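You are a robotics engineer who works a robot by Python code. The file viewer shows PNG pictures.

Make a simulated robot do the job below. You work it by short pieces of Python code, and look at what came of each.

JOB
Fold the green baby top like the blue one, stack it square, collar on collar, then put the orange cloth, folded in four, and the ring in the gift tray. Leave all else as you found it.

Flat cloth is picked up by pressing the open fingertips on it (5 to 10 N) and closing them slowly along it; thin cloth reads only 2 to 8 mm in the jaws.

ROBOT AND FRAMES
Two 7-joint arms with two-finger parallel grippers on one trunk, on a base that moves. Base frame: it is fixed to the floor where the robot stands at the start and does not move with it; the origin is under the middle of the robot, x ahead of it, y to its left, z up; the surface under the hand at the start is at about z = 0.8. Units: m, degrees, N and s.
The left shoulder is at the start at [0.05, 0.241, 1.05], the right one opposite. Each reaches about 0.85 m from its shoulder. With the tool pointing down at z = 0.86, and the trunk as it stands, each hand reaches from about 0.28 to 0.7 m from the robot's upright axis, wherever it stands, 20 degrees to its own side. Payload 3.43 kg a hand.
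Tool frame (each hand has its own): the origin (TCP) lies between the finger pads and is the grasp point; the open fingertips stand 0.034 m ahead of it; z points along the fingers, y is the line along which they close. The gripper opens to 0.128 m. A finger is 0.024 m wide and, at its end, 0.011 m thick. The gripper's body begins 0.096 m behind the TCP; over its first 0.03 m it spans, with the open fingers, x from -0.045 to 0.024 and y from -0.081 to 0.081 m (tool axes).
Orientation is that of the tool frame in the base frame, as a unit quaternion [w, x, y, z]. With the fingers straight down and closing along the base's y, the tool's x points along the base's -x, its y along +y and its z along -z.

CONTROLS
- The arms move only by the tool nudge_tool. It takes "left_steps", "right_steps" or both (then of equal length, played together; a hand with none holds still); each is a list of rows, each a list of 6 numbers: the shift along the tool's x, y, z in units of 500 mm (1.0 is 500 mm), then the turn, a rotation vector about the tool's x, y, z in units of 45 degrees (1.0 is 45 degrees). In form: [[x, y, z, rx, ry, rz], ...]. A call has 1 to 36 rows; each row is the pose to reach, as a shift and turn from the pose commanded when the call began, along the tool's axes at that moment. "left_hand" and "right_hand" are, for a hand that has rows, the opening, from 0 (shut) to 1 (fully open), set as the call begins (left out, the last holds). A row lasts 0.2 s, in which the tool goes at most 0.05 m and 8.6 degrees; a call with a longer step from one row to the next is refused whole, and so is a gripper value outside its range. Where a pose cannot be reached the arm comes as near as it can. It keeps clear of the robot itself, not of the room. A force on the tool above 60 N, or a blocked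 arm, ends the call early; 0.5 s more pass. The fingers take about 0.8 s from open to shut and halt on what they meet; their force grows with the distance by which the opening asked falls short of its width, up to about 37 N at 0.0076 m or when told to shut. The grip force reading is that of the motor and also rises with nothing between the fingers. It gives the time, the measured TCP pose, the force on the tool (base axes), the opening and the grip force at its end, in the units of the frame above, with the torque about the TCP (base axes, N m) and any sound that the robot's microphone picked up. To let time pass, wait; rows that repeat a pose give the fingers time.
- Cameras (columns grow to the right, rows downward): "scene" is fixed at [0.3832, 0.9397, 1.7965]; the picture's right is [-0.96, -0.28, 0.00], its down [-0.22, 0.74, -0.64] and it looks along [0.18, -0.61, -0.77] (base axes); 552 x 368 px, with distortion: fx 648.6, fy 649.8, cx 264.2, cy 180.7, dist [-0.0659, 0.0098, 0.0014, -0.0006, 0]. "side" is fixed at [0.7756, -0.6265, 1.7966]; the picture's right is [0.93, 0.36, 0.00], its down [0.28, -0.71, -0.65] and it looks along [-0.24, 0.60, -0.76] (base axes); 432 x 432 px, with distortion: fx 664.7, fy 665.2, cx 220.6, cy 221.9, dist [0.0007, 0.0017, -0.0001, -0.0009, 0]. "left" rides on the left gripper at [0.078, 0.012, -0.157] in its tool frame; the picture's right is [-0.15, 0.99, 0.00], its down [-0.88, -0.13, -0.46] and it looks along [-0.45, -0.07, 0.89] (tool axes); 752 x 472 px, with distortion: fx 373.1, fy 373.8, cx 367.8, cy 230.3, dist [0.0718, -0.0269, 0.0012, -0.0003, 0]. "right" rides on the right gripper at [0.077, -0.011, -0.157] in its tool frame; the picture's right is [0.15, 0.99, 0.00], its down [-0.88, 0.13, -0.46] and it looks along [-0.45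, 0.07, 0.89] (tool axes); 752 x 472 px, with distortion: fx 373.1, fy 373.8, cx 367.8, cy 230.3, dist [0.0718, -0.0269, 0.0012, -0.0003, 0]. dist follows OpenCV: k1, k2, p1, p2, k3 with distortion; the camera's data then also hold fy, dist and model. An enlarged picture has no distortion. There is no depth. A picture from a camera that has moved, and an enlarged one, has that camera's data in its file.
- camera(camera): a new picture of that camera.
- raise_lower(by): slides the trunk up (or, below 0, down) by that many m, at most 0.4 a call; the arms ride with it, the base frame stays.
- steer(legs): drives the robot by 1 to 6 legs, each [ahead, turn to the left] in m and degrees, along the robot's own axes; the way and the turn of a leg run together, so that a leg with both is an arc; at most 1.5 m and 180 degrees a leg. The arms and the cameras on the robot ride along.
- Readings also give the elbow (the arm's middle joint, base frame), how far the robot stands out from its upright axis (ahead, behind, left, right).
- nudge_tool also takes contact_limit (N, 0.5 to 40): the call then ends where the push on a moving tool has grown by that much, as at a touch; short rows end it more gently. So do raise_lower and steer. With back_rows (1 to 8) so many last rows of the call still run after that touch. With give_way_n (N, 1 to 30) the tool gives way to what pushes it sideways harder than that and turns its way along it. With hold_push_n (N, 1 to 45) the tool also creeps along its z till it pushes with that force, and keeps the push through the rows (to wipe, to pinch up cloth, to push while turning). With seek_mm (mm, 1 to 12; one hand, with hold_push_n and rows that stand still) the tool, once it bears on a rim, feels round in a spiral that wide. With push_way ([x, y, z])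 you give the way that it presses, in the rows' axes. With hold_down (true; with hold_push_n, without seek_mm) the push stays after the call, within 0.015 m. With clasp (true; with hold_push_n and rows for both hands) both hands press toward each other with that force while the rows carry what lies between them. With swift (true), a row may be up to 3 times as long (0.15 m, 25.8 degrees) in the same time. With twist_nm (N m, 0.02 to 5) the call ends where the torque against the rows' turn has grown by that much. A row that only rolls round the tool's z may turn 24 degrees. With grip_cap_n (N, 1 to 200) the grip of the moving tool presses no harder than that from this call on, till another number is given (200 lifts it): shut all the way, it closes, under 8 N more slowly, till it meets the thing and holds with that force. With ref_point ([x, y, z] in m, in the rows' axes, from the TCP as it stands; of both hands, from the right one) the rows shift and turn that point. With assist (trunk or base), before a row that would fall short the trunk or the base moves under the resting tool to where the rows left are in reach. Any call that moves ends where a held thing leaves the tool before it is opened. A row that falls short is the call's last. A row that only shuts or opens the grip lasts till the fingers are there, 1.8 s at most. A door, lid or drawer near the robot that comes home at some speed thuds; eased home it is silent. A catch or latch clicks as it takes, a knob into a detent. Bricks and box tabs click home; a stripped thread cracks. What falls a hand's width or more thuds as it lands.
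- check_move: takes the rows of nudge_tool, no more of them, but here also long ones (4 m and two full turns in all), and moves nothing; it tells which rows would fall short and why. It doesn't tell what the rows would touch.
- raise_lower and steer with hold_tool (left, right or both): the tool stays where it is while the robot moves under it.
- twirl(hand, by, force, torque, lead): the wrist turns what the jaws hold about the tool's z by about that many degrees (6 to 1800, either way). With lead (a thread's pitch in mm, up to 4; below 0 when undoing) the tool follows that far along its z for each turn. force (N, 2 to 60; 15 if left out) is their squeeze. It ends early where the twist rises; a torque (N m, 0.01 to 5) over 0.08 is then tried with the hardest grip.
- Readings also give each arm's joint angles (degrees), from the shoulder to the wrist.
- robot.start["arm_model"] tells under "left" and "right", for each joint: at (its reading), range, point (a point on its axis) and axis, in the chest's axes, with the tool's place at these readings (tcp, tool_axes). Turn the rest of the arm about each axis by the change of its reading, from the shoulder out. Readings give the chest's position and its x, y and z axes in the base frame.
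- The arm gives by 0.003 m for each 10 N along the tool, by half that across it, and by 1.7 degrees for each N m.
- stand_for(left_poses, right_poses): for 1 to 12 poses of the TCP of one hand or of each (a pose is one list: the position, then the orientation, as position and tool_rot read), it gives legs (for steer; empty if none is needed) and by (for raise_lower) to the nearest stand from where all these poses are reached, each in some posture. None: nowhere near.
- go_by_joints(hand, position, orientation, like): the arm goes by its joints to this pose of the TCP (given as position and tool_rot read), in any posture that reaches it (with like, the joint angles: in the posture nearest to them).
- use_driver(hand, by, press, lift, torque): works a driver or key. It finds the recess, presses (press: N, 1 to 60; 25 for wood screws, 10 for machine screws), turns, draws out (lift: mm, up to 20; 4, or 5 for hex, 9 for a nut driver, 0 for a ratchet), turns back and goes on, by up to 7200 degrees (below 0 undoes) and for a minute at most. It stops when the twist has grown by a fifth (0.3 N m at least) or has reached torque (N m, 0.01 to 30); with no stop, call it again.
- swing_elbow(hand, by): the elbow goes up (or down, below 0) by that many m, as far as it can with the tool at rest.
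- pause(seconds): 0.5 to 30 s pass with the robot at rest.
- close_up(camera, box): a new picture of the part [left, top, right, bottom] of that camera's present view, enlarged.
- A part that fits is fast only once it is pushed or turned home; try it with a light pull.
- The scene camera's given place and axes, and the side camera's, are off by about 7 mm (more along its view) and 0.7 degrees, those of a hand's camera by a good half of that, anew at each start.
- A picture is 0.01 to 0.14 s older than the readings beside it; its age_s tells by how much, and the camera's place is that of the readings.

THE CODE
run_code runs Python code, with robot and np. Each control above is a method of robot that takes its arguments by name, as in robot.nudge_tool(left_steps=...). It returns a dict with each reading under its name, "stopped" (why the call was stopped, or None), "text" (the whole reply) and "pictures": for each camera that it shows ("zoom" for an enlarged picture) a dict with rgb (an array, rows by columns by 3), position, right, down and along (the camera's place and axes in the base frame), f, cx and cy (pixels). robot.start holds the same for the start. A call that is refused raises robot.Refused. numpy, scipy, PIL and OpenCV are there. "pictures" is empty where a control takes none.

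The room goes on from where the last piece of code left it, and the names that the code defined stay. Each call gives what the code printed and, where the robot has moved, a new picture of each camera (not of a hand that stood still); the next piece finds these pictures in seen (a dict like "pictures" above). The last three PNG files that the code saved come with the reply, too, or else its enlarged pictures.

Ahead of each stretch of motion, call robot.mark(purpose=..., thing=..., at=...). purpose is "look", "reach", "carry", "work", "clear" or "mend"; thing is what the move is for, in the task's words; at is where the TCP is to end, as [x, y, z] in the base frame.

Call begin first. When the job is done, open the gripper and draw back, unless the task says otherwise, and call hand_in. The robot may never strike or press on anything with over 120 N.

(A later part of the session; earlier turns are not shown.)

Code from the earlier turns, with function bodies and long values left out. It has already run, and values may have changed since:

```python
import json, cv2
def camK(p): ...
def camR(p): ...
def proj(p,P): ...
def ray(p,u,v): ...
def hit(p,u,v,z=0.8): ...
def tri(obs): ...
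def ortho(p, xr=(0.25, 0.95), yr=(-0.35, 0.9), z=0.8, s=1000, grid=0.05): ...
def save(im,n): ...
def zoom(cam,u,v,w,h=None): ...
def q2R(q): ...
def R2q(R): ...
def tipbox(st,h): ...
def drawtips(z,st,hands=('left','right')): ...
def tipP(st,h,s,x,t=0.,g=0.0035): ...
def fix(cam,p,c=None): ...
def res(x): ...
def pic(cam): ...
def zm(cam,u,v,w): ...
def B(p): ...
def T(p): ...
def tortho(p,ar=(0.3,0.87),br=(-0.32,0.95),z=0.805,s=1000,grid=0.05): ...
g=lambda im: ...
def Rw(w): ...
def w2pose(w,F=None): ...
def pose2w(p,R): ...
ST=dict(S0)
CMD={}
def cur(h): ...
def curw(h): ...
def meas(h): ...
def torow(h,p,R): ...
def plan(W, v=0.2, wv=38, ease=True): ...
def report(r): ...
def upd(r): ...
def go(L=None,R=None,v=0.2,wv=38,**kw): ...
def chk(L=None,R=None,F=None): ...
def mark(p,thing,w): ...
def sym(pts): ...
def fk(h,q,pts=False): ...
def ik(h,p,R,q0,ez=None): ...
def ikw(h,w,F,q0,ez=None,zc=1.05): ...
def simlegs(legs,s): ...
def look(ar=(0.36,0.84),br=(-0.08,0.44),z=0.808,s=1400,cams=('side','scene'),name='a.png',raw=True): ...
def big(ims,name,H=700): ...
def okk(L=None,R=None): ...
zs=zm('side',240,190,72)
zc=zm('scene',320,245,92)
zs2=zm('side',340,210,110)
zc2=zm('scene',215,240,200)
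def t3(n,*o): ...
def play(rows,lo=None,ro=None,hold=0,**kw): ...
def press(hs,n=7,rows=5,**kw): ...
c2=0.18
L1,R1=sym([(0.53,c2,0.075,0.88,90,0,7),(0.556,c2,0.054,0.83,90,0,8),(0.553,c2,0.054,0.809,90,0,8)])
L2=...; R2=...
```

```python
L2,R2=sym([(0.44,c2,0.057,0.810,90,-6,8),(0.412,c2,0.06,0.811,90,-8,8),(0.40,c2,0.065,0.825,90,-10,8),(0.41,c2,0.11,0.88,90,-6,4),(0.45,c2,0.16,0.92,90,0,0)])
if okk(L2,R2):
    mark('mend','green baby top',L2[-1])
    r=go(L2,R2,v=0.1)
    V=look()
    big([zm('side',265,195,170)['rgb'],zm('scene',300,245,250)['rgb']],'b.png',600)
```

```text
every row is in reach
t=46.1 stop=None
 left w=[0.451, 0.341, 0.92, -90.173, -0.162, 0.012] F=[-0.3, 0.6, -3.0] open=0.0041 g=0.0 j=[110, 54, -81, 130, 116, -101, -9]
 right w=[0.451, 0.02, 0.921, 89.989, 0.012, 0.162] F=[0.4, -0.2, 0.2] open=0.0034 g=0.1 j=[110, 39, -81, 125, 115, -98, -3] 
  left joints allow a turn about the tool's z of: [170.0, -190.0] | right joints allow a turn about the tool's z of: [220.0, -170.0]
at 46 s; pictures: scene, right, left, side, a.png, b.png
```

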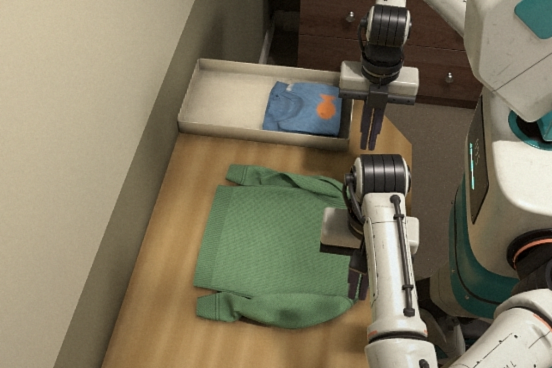

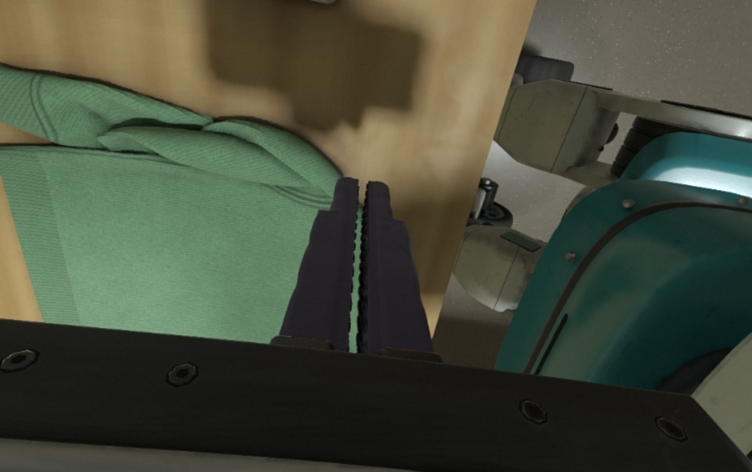

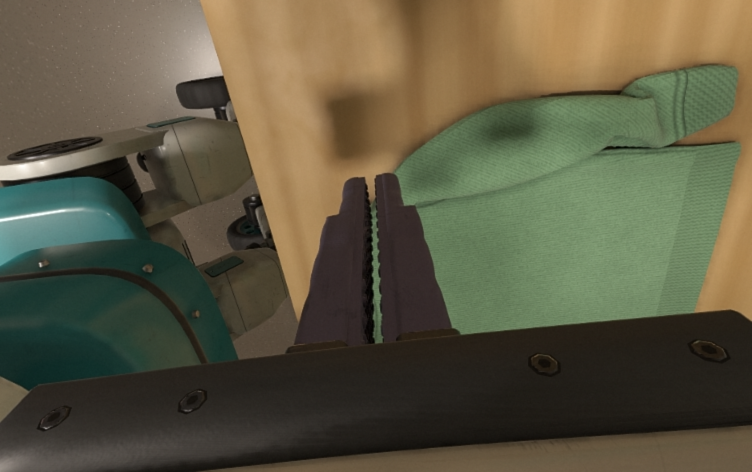

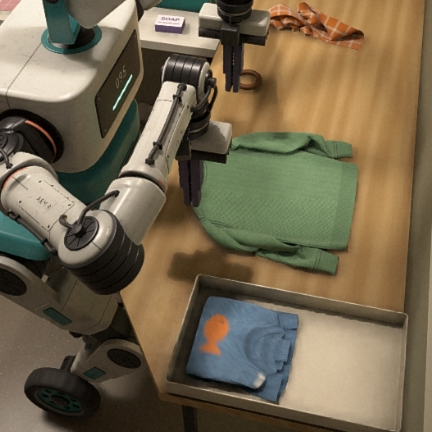

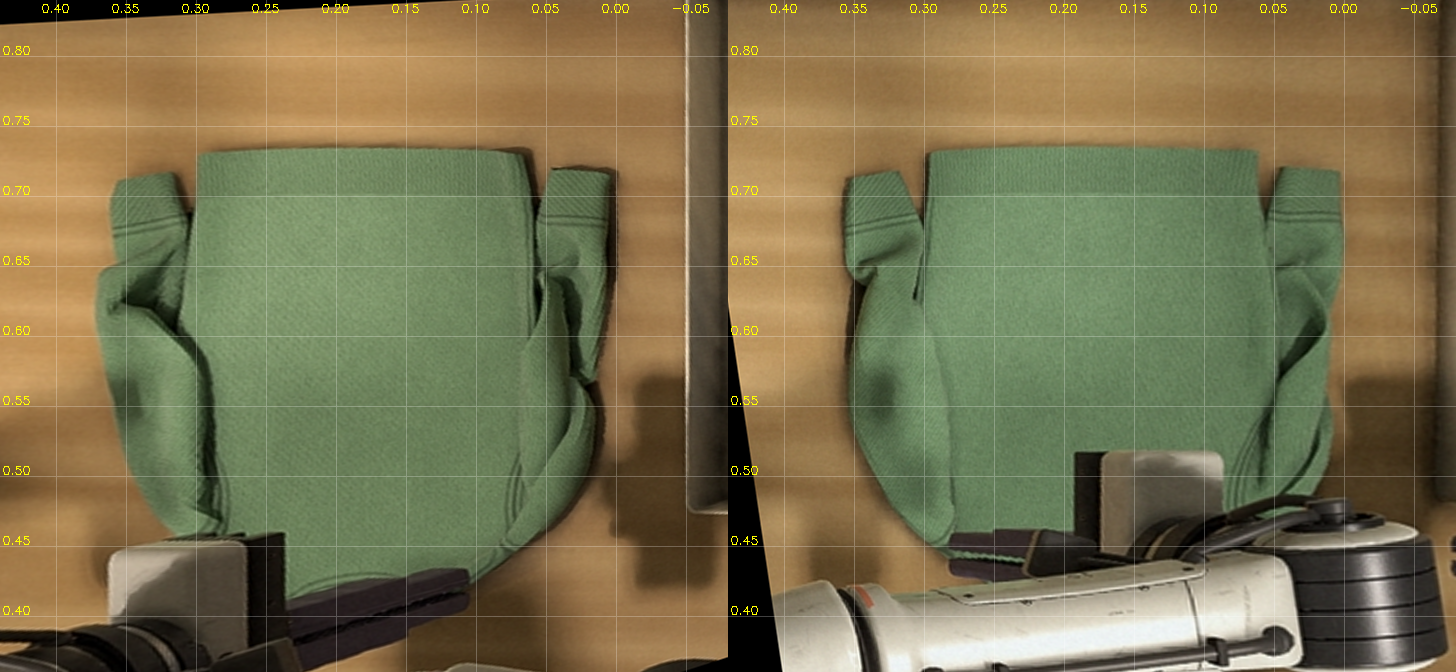

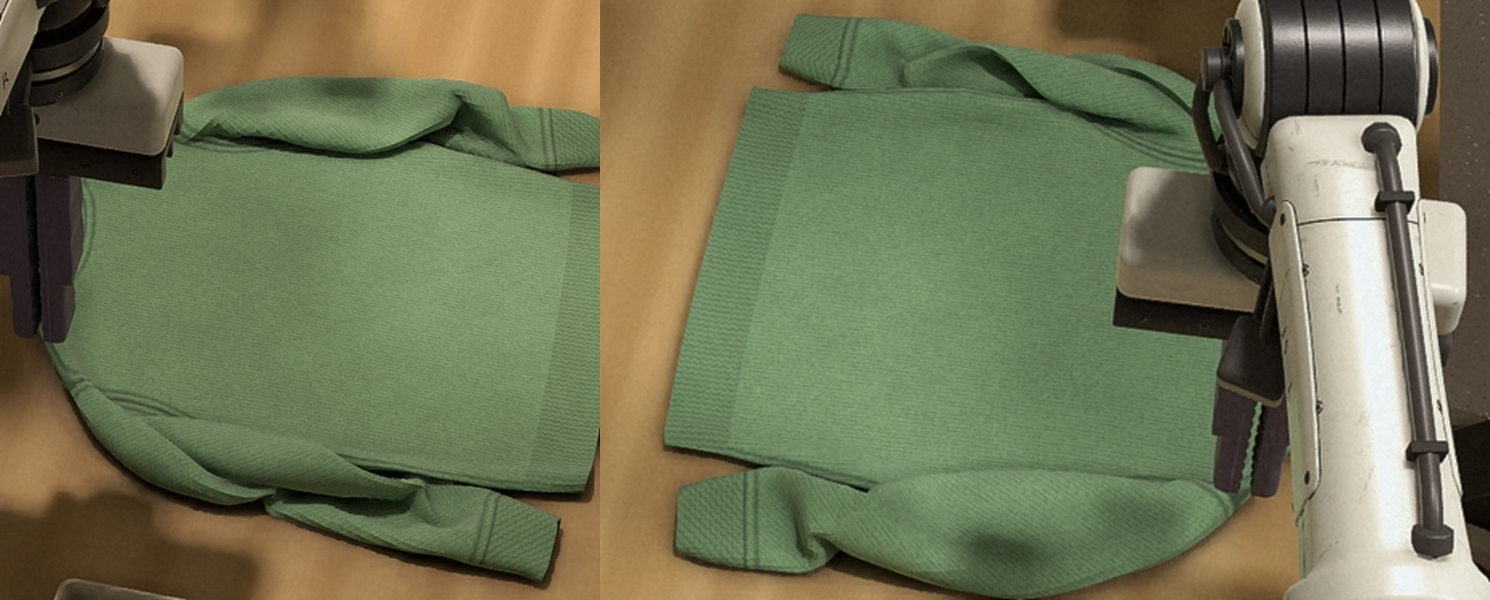

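```python
def pinch(hs,n=7,pre=4,**kw):
    r=press(hs,n,pre)
    for k in range(2):
        low=[h for h in hs if T(r[h+'_ft_force'])[2]<n-2.5]
        if not low: break
        r=press(low,n,3)
    return press(hs,n,6,**{h+'_hand':0 for h in hs},grip_cap_n=30,**kw)
L=[[0.62,0.338,0.89,-90,0,0],[0.693,0.335,0.835,-90,0,0],[0.693,0.335,0.806,-90,0,0]]
R=[[0.445,-0.06,0.925,90,0,0],[0.44,-0.12,0.93,90,0,0],[0.44,-0.13,0.93,90,0,0]]
L2=[[0.685,0.33,0.87,-88,0,0],[0.65,0.26,0.97,-75,0,0],[0.625,0.15,0.96,-60,0,-5],[0.62,0.075,0.89,-50,0,-10]]
if okk(L+L2,R+[R[-1]]*4):
    mark('reach','green baby top',L[-1])
    r=go(L,R,lo=0.034,v=0.2)
    r=pinch(['left'])
```

```text
every row is in reach
t=48.2 stop=None
 left w=[0.692, 0.335, 0.804, -90.173, -0.323, 0.024] F=[-0.0, 1.2, -1.0] open=0.0340 g=0.0 j=[94, 33, -91, 78, 93, -91, -44]
 right w=[0.44, -0.13, 0.93, 90.075, 0.011, 0.162] F=[-2.4, 0.3, 1.5] open=0.0034 g=0.1 j=[110, 69, -78, 129, 116, -108, -26] 
  left joints allow a turn about the tool's z of: [120.0, -210.0] | right joints allow a turn about the tool's z of: [200.0, -150.0]
t=49.2 stop=None
 left w=[0.693, 0.335, 0.802, -90.087, -0.0, 0.0] F=[-1.2, 1.8, 7.6] open=0.0338 g=0.0 j=[93, 33, -91, 78, 93, -91, -44]
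 right w=[0.44, -0.13, 0.93, 90.075, 0.011, 0.162] F=[-1.8, 0.7, 0.3] open=0.0034 g=0.0 j=[110, 69, -78, 130, 116, -108, -26] 
  left_mean force: [-0.68, 1.53, 5.0] | right_mean force: [-2.0, 0.17, 0.8] | left joints allow a turn about the tool's z of: [120.0, -210.0]
t=51.8 stop=None
 left w=[0.693, 0.335, 0.802, -90.087, -0.248, -0.063] F=[-0.3, 1.2, 6.7] open=0.0036 g=36.3 j=[93, 33, -91, 77, 93, -91, -44]
 right w=[0.44, -0.13, 0.93, 89.989, 0.012, 0.162] F=[-1.1, 0.1, 0.7] open=0.0034 g=0.1 j=[110, 69, -78, 129, 116, -108, -26] 
  left_mean force: [-0.53, 0.87, 6.67] | right_mean force: [-1.04, 0.05, 0.68] | left joints allow a turn about the tool's z of: [120.0, -210.0]
at 52 s; pictures: scene, right, left, side
```

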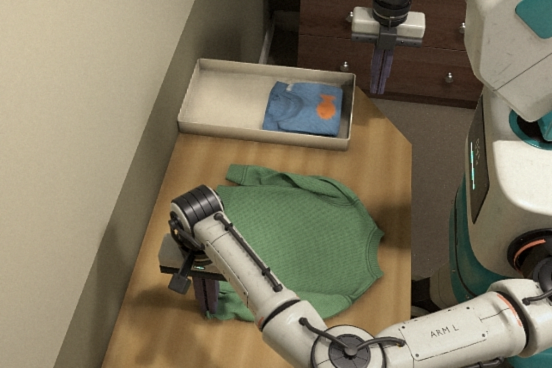

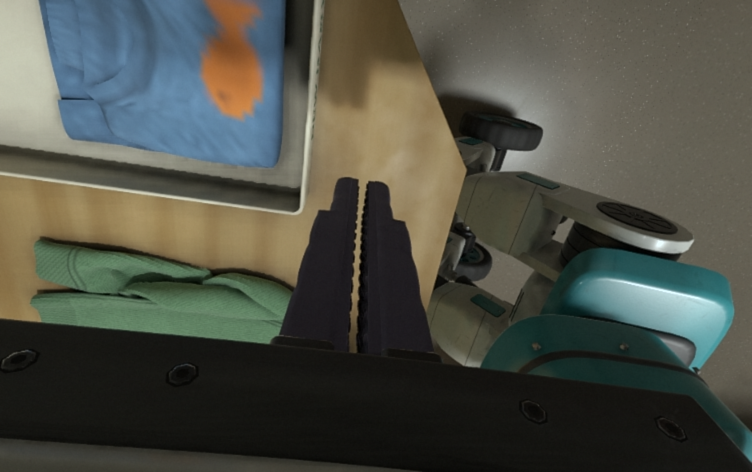

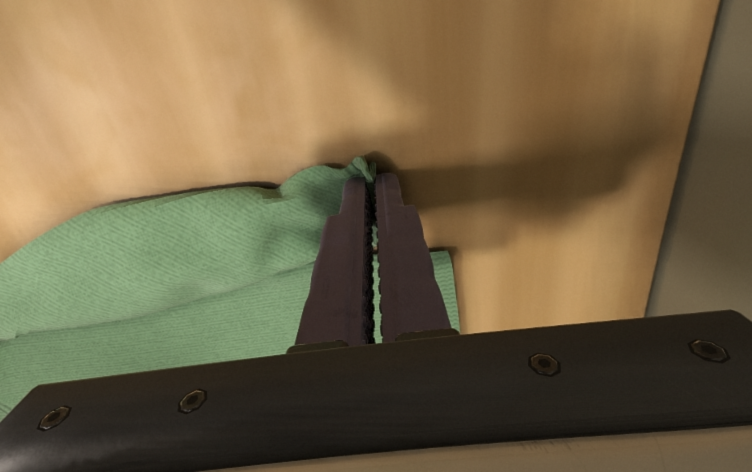

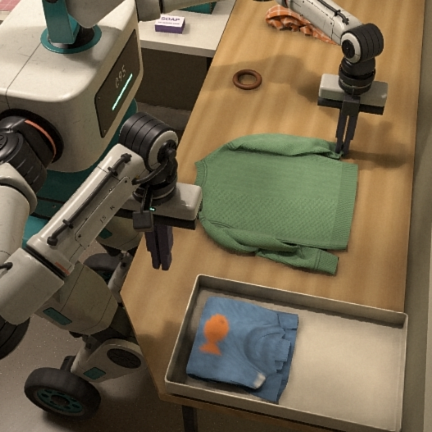

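```python
L2=[[0.685,0.335,0.86,-88,0,0],[0.64,0.29,0.965,-78,0,0],[0.622,0.21,0.985,-66,0,-2],[0.62,0.13,0.955,-56,0,-6],[0.62,0.075,0.89,-50,0,-10]]
if okk(L2):
    mark('work','green baby top',L2[-1])
    r=go(L2,None,v=0.14)
    V=look()
    big([zm('side',265,195,190)['rgb'],zm('scene',300,245,250)['rgb']],'b.png',600)
```

```text
every row is in reach
t=55.7 stop=None
 left w=[0.621, 0.075, 0.887, -49.689, 0.409, -9.925] F=[0.7, 1.4, -0.5] open=0.0036 g=35.4 j=[103, 6, -89, 74, 105, -86, 21]
 right w=[0.44, -0.13, 0.93, 89.989, 0.012, 0.162] F=[-0.7, 0.5, 0.8] open=0.0034 g=0.1 j=[110, 69, -78, 129, 116, -108, -26] 
  left joints allow a turn about the tool's z of: [190.0, -170.0]
at 56 s; pictures: scene, left, side, a.png, b.png
```

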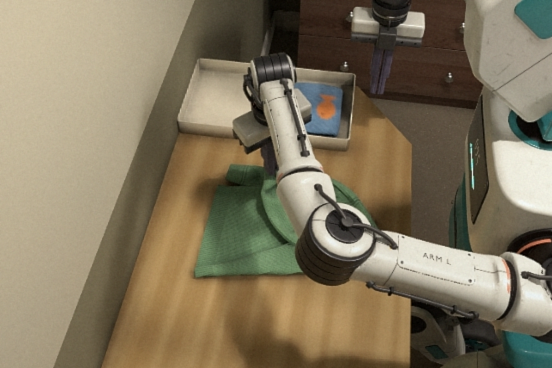

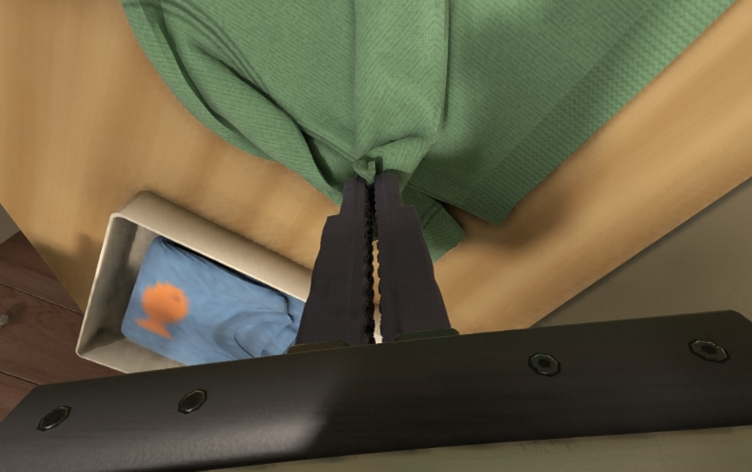

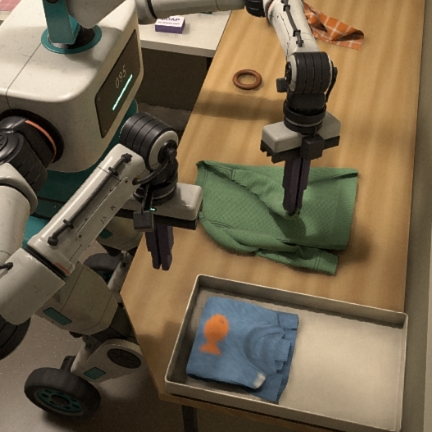

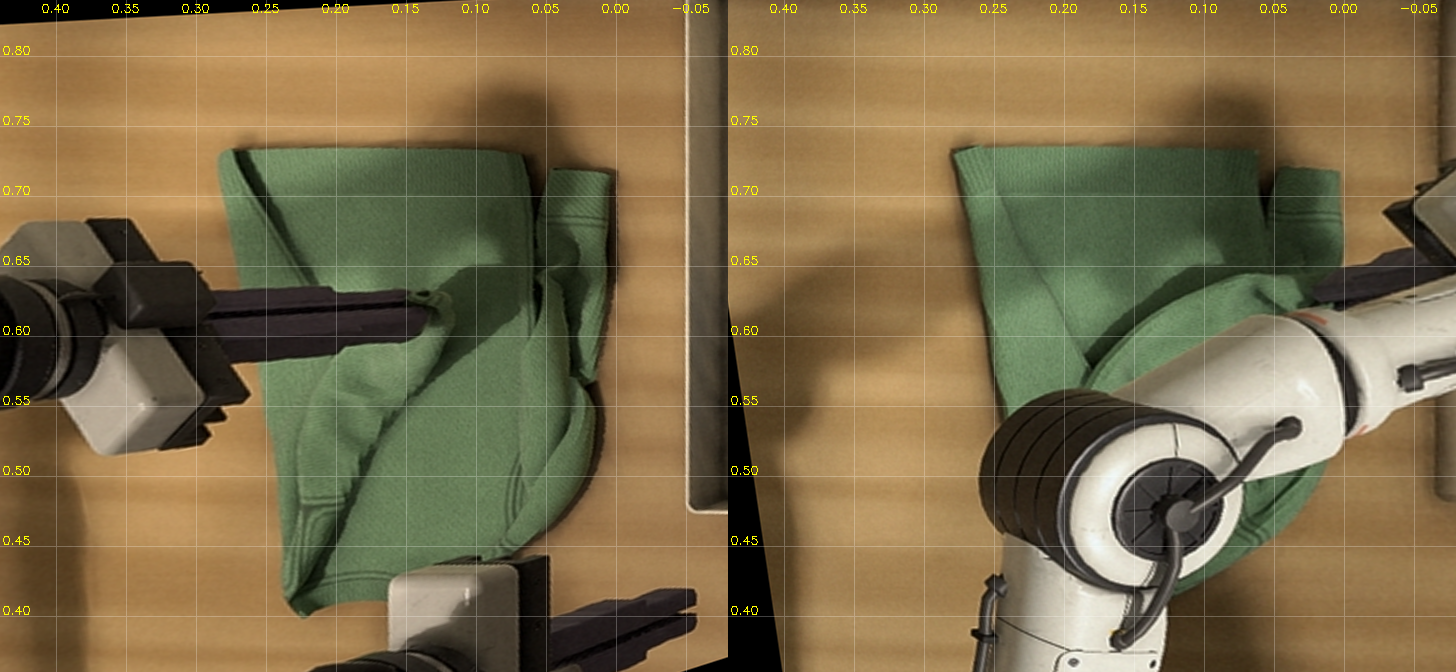

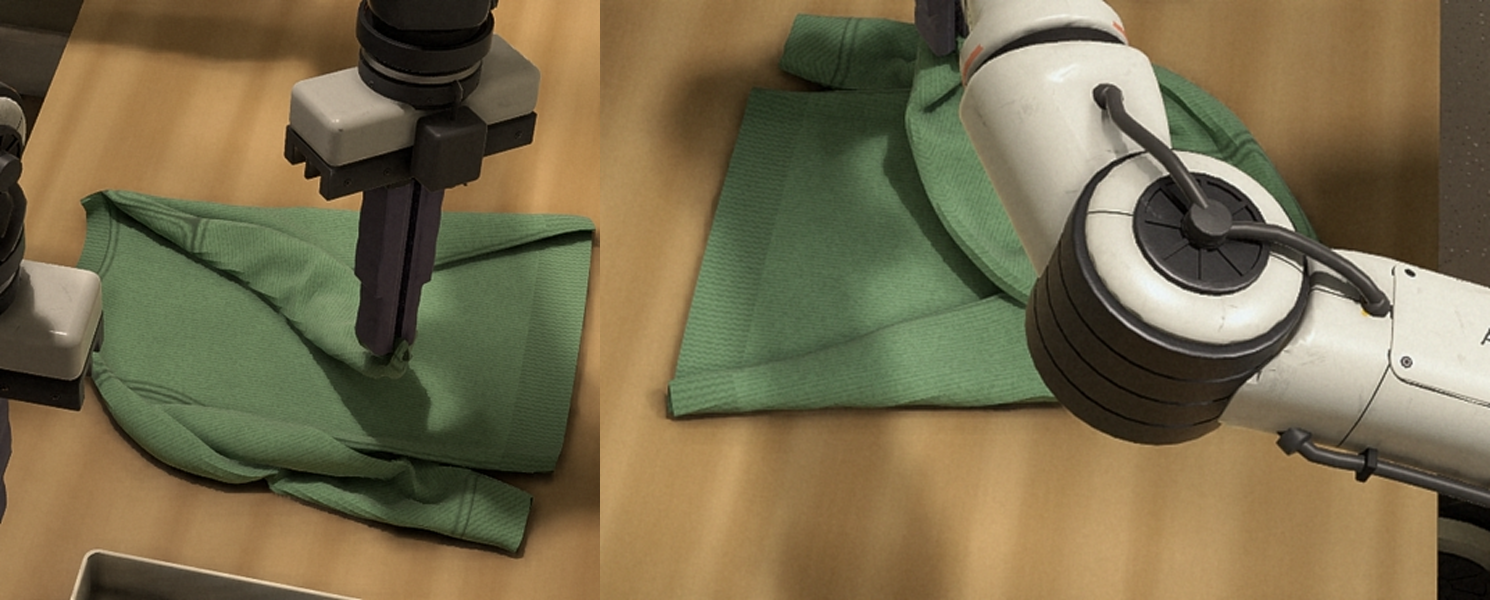

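```python
big([zm('side',245,190,110)['rgb'],zm('right',190,300,380)['rgb']],'b.png',600)
```

```text
at 56 s; pictures: b.png
```

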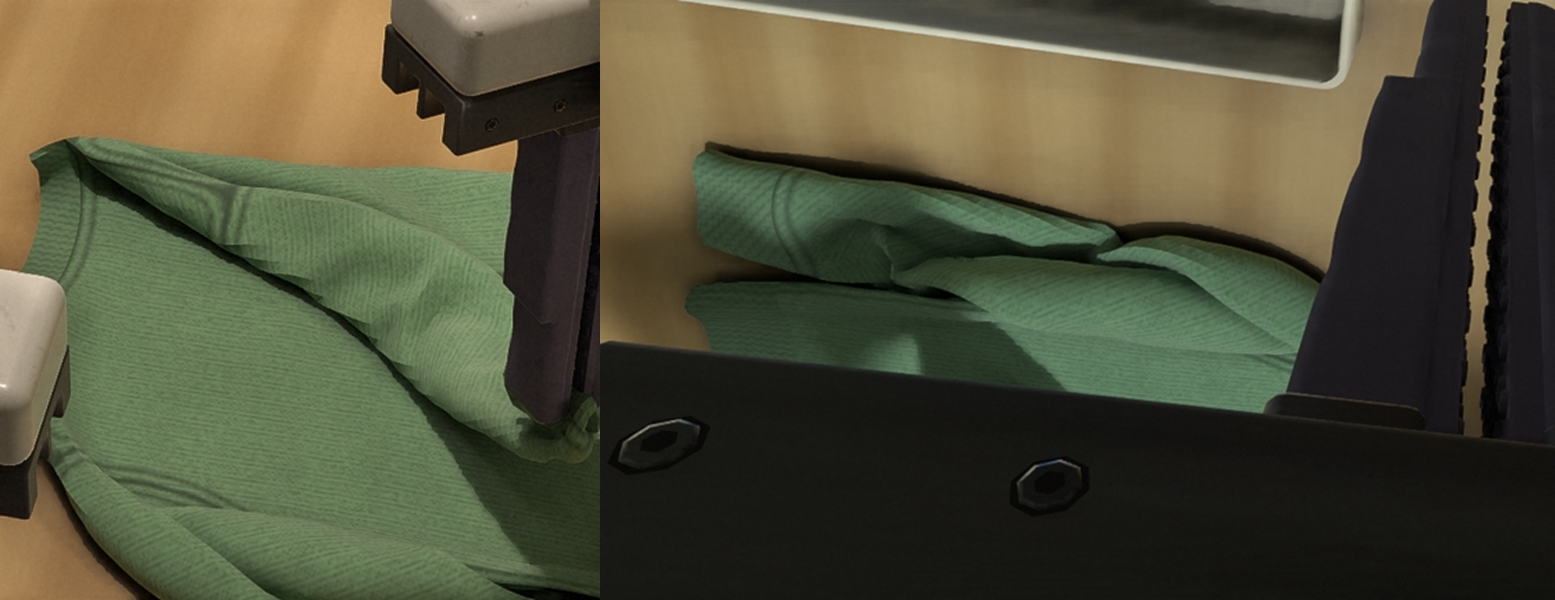

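```python
L=[[0.62,0.13,0.945,-49,0,-6],[0.62,0.24,0.975,-46,0,0],[0.62,0.36,0.945,-42,0,0],[0.622,0.435,0.88,-40,0,0],[0.624,0.475,0.825,-38,0,0]]
R=[[0.44,-0.125,0.93,85,0,0],[0.44,-0.09,0.93,70,0,0],[0.445,0.02,0.93,45,0,0],[0.455,0.13,0.925,20,0,0],[0.46,0.22,0.915,0,0,0]]
if okk(L,R):
    mark('mend','green baby top',L[-1])
    r=go(L,R,v=0.16,ro=0.03)
    V=look(br=(-0.05,0.55),s=1200)
```

```text
every row is in reach
t=59.9 stop=None
 left w=[0.624, 0.475, 0.825, -38.218, -0.331, 0.391] F=[0.2, 0.5, 1.0] open=0.0036 g=35.8 j=[100, 59, -96, 96, 95, -93, 0]
 right w=[0.458, 0.219, 0.913, -0.053, -0.139, -0.335] F=[-0.5, 2.1, 0.2] open=0.0304 g=0.1 j=[120, 0, -93, 97, 120, -84, 93] 
  left joints allow a turn about the tool's z of: [170.0, -170.0] | right joints allow a turn about the tool's z of: [110.0, -270.0]
at 60 s; pictures: scene, right, left, side, a.png
```

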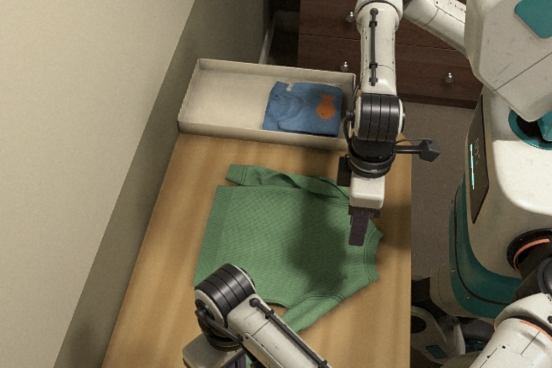

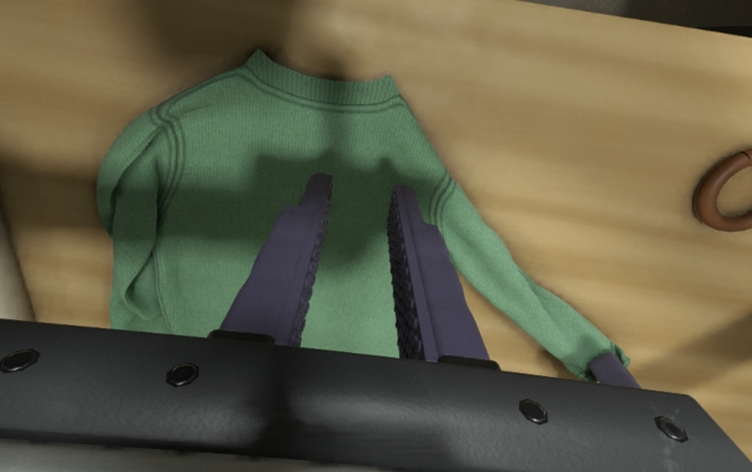

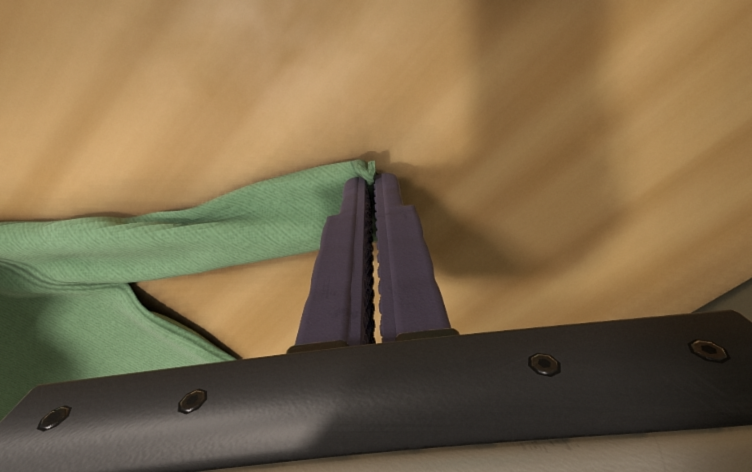

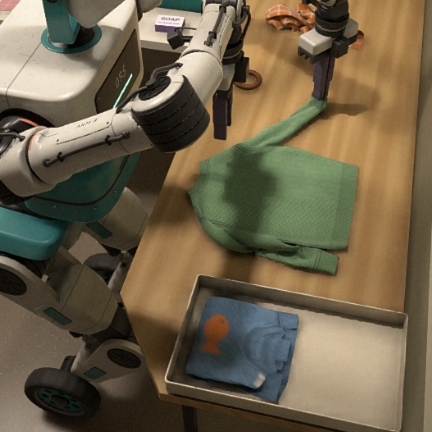

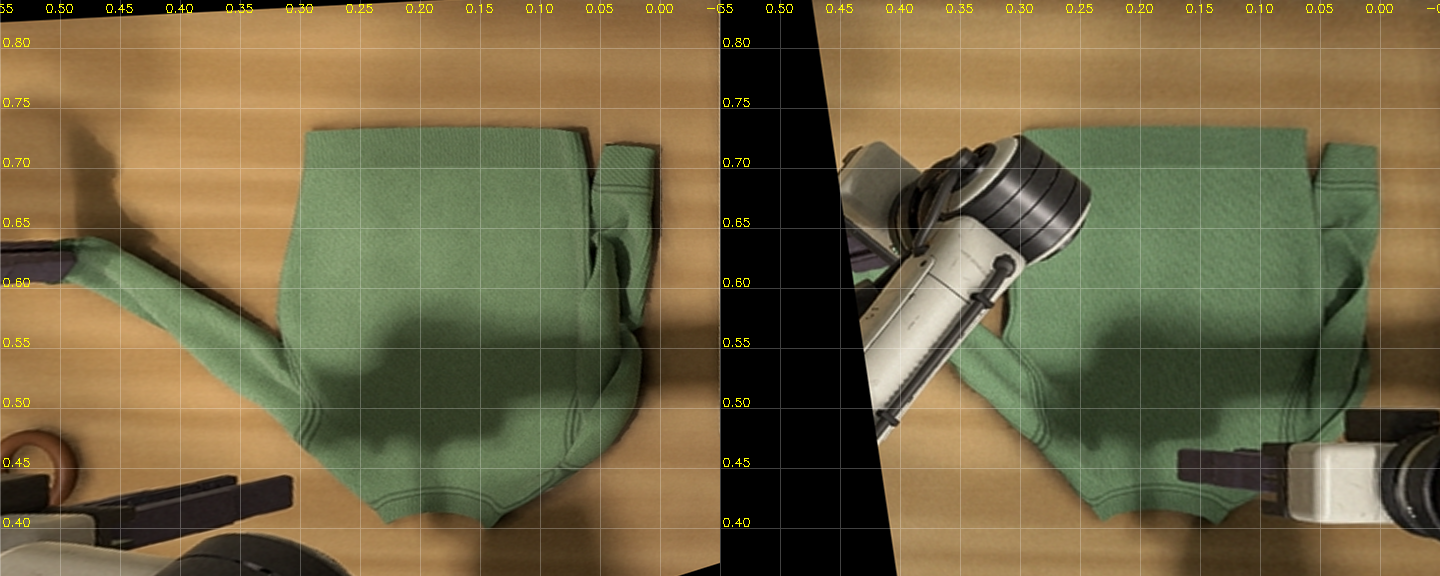

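```python
a=zm('right',500,230,340);b=zm('left',170,250,380);c_=zm('side',270,135,130);d=zm('scene',325,295,130)
save(np.vstack([np.hstack([a['rgb'],b['rgb']]),np.hstack([cv2.resize(c_['rgb'],(602,602)),cv2.resize(d['rgb'],(902,602))])]),'b.png')
V=look(br=(0.1,0.55),ar=(0.38,0.7),s=1600,cams=('left','right'))
```

```text
at 60 s; pictures: b.png, a.png
```

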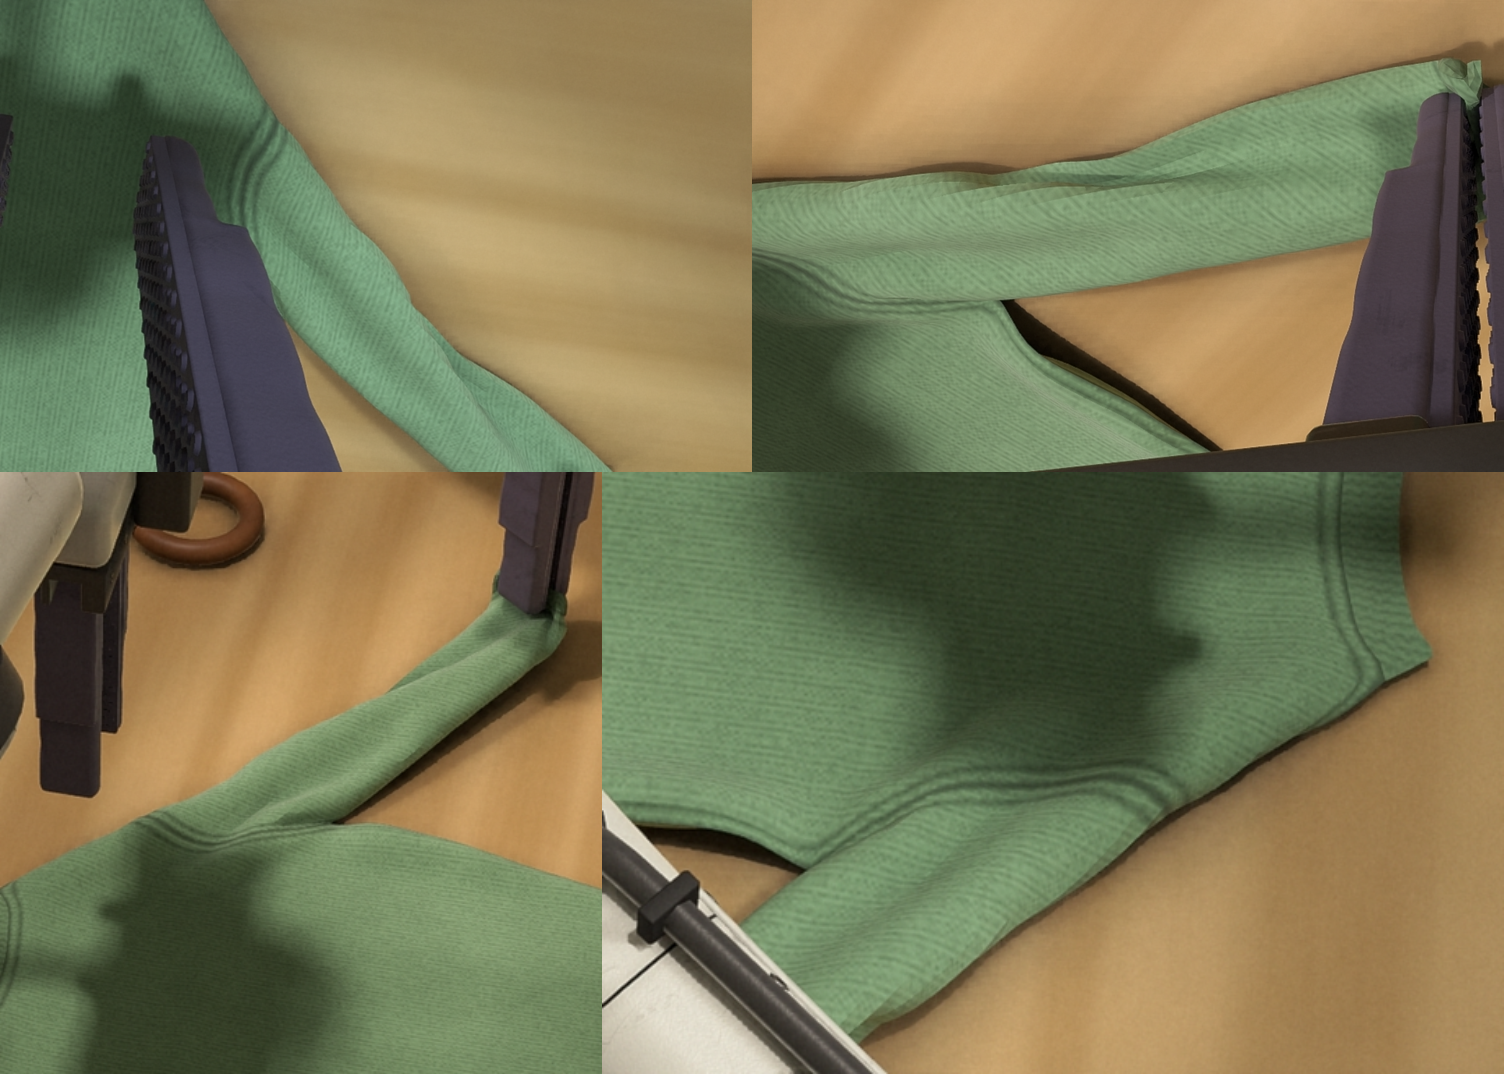

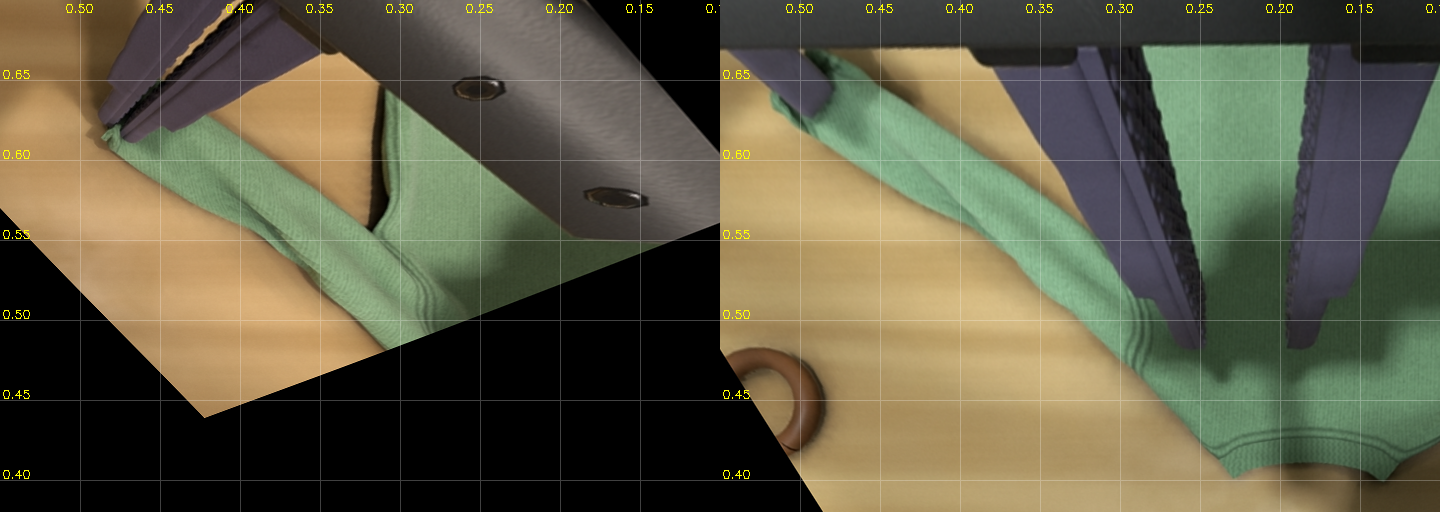

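```python
R=[[0.495,0.295,0.87,-10,0,0],[0.512,0.318,0.835,-12,0,0],[0.512,0.318,0.807,-12,0,0]]
L=[[0.626,0.465,0.83,-40,0,0],[0.626,0.45,0.835,-42,0,0],[0.626,0.44,0.84,-44,0,0]]
R2=[[0.512,0.295,0.83,-12,6,0],[0.512,0.262,0.848,-14,12,0],[0.512,0.232,0.835,-16,15,0],[0.512,0.222,0.818,-18,15,0]]
L2=[[0.65,0.37,0.875,-60,0,0],[0.668,0.28,0.895,-78,0,0],[0.672,0.19,0.865,-90,0,0],[0.678,0.172,0.82,-92,0,0]]
okk(L+L2,R+R2)
```

```text
right hand would fall short: row 2, 3 (row 2: the arm would meet the robot's body; short by 0.023 m and 1.0 degrees; another posture of the arm reaches the last pose; with assist the robot looks for a place from which the rows are in reach)
at 60 s; pictures: scene, side
```

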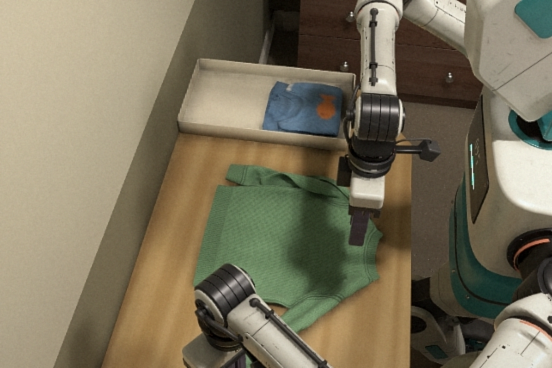

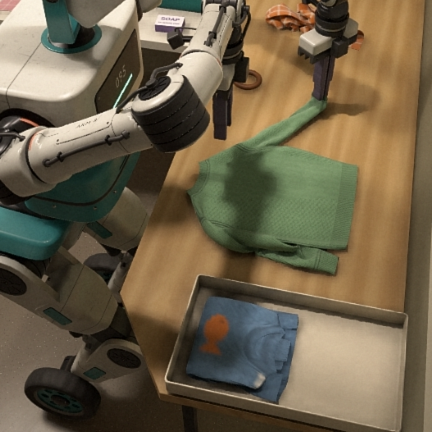

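```python
for yaw,a,b,pa,pb in [(0,0.512,0.318,0,0),(-12,0.512,0.318,0,6),(-12,0.512,0.318,8,0),(-12,0.505,0.30,0,0),(20,0.512,0.318,0,0),(-12,0.53,0.318,0,0)]:
    R=[[0.495,0.295,0.87,yaw,pa,pb],[a,b,0.835,yaw,pa,pb],[a,b,0.803,yaw,pa,pb]]
    print(yaw,a,b,pa,pb,end=' ');okk(L,R)
print(ST['right_elbow'],T(ST['right_elbow']),T(ST['left_elbow']))
```

```text
0 0.512 0.318 0 0 right hand would fall short: row 2, 3 (row 2: the arm would meet the robot's body; short by 0.02 m and 0.0 degrees; no clear posture reaches the last pose from here; it does with the tool turned by [9.0, 12.0, 0.0] degrees about the base axes; with assist the robot looks for a place from which the rows are in reach)
-12 0.512 0.318 0 6 every row is in reach
-12 0.512 0.318 8 0 every row is in reach
-12 0.505 0.3 0 0 every row is in reach
20 0.512 0.318 0 0 right hand would fall short: row 2, 3 (row 2: the arm would meet the robot's body; short by 0.018 m and 0.0 degrees; no clear posture reaches the last pose from here; it does with the tool turned by [4.0, 14.0, 0.0] degrees about the base axes; with assist the robot looks for a place from which the rows are in reach)
-12 0.53 0.318 0 0 right hand would fall short: row 2, 3 (row 2: the arm would meet the robot's body; short by 0.014 m and 0.0 degrees; no clear posture reaches the last pose from here; it does with the tool turned by [11.0, 10.0, 0.0] degrees about the base axes; with assist the robot looks for a place from which the rows are in reach)
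[0.463, -0.013, 1.206] [ 0.4564 -0.0789  1.206 ] [0.3775 0.6427 1.08  ]
at 60 s; pictures: scene, side
```

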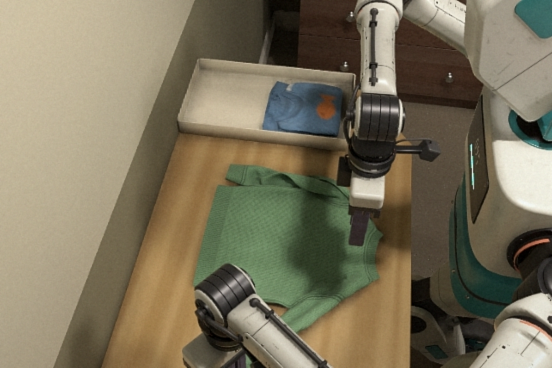

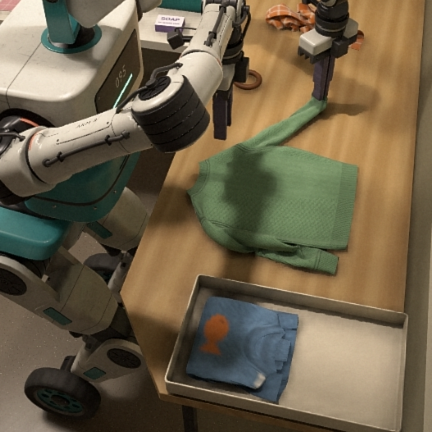

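```python
R=[[0.495,0.295,0.87,0,6,0],[0.511,0.318,0.835,0,8,0],[0.511,0.318,0.809,0,8,0]]
R2=[[0.512,0.295,0.83,-3,10,0],[0.512,0.262,0.848,-8,14,0],[0.512,0.232,0.835,-14,15,0],[0.512,0.222,0.818,-18,15,0]]
def pinch2(sh,n=7,pre=4):
    # sh: hand -> shift (da,db) of the hand while the fingers close
    hs=list(sh);r=press(hs,n,pre)
    for k in range(2):
        low=[h for h in hs if T(r[h+'_ft_force'])[2]<n-2.5]
        if not low: break
        r=press(low,n,3)
    a={}
    for h in hs:
        Rc=q2R(ST[h+'_tool_rot']);d=Rc.T@B([sh[h][0],sh[h][1],0])/0.5
        a[h+'_steps']=[[float(x) for x in d*f]+[0.,0.,0.] for f in (0.2,0.5,0.8,1,1,1)];a[h+'_hand']=0
    r=upd(robot.nudge_tool(**a,hold_push_n=n,grip_cap_n=30))
    for h in hs:
        Rr=q2R(r[h+'_tool_rot']);CMD[h]=(np.array(r[h+'_position'])+Rr[:,2]*0.0003*n,Rr)
    return r
if okk(L+L2,R+R2):
    mark('reach','green baby top',R[-1])
    r=go(L,R,v=0.15)
    r=pinch2({'right':(0,-0.013)})
```

```text
every row is in reach
t=62.2 stop=None
 left w=[0.626, 0.44, 0.841, -43.947, 0.309, -0.151] F=[-1.7, 1.4, -0.9] open=0.0036 g=35.9 j=[102, 55, -96, 97, 98, -93, -1]
 right w=[0.511, 0.318, 0.81, 0.192, 8.055, 0.126] F=[-0.4, 1.0, 1.2] open=0.0304 g=0.0 j=[96, -18, -90, 78, 87, -90, 94] 
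  left joints allow a turn about the tool's z of: [170.0, -170.0] | right joints allow a turn about the tool's z of: [70.0, -260.0]
t=63.2 stop=None
 left w=[0.626, 0.44, 0.841, -43.947, 0.309, -0.151] F=[-1.7, 1.5, -0.8] open=0.0036 g=35.4 j=[102, 55, -96, 97, 98, -93, -1]
 right w=[0.511, 0.319, 0.806, 0.192, 7.941, 0.134] F=[-1.4, -0.1, 7.0] open=0.0304 g=0.7 j=[95, -18, -90, 78, 87, -90, 94] 
  left_mean force: [-1.85, 1.2, -0.74] | right_mean force: [-0.57, 0.24, 2.64] | right joints allow a turn about the tool's z of: [70.0, -260.0]
t=64.6 stop=None
 left w=[0.626, 0.44, 0.841, -43.947, 0.309, -0.151] F=[-0.6, 1.4, 0.1] open=0.0036 g=35.7 j=[102, 55, -96, 97, 98, -93, -1]
 right w=[0.512, 0.306, 0.806, 0.307, 7.964, 0.485] F=[-0.5, 1.1, 6.5] open=0.0031 g=36.8 j=[95, -15, -90, 81, 87, -90, 95] 
  left_mean force: [-0.87, 1.3, -0.01] | right_mean force: [-1.0, 1.52, 5.98] | right joints allow a turn about the tool's z of: [80.0, -260.0]
at 65 s; pictures: scene, right, left, side
```

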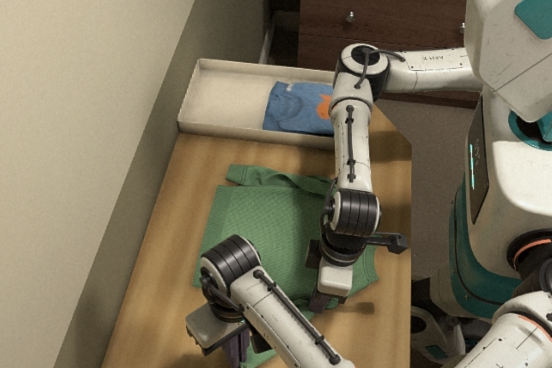

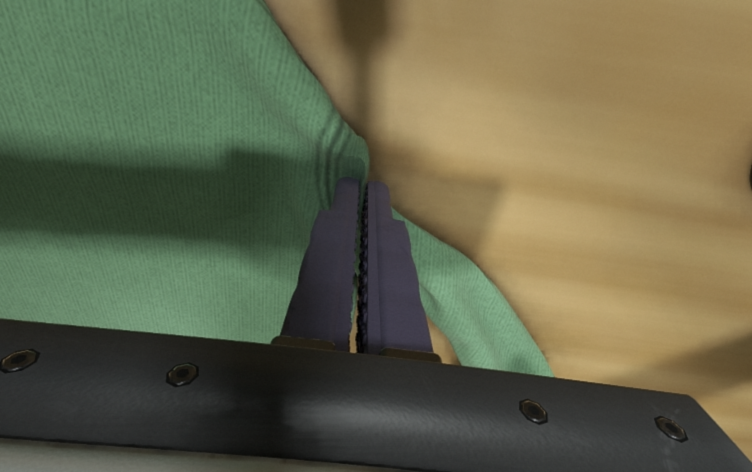

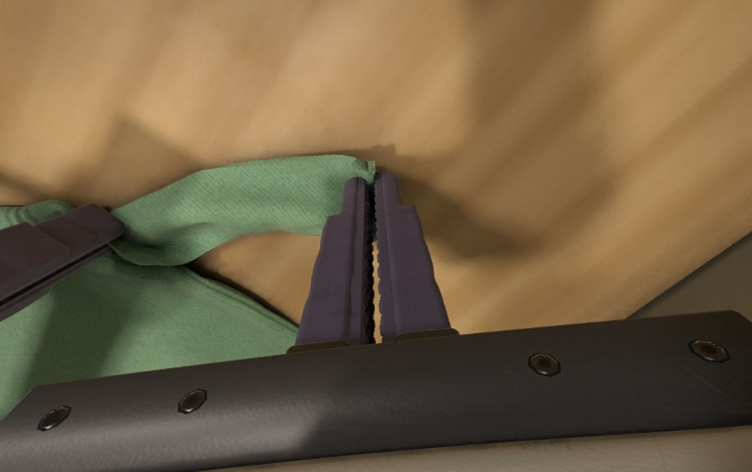

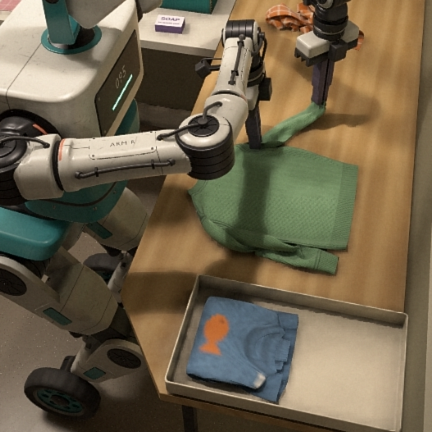

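```python
R2=[[0.512,0.296,0.83,-3,10,0],[0.511,0.262,0.848,-8,14,0],[0.510,0.232,0.835,-14,15,0],[0.509,0.220,0.820,-18,15,0]]
L2=[[0.65,0.37,0.875,-60,0,0],[0.666,0.28,0.895,-78,0,0],[0.668,0.19,0.865,-90,0,0],[0.672,0.165,0.83,-92,0,0]]
if okk(L2,R2):
    mark('work','green baby top',R2[-1])
    r=go(L2,R2,v=0.12)
    V=look()
    big([zm('side',265,195,190)['rgb'],zm('scene',300,245,250)['rgb']],'b.png',600)
```

```text
every row is in reach
t=68.2 stop=None
 left w=[0.672, 0.165, 0.83, -92.038, -0.014, -0.161] F=[-1.1, 1.2, 0.0] open=0.0036 g=35.1 j=[97, 9, -92, 68, 97, -91, -32]
 right w=[0.508, 0.219, 0.82, -17.804, 14.919, -0.26] F=[0.0, 0.1, -0.2] open=0.0031 g=36.9 j=[97, 0, -90, 106, 82, -92, 122] 
  left joints allow a turn about the tool's z of: [140.0, -210.0] | right joints allow a turn about the tool's z of: [50.0, -290.0]
at 68 s; pictures: scene, right, left, side, a.png, b.png
```

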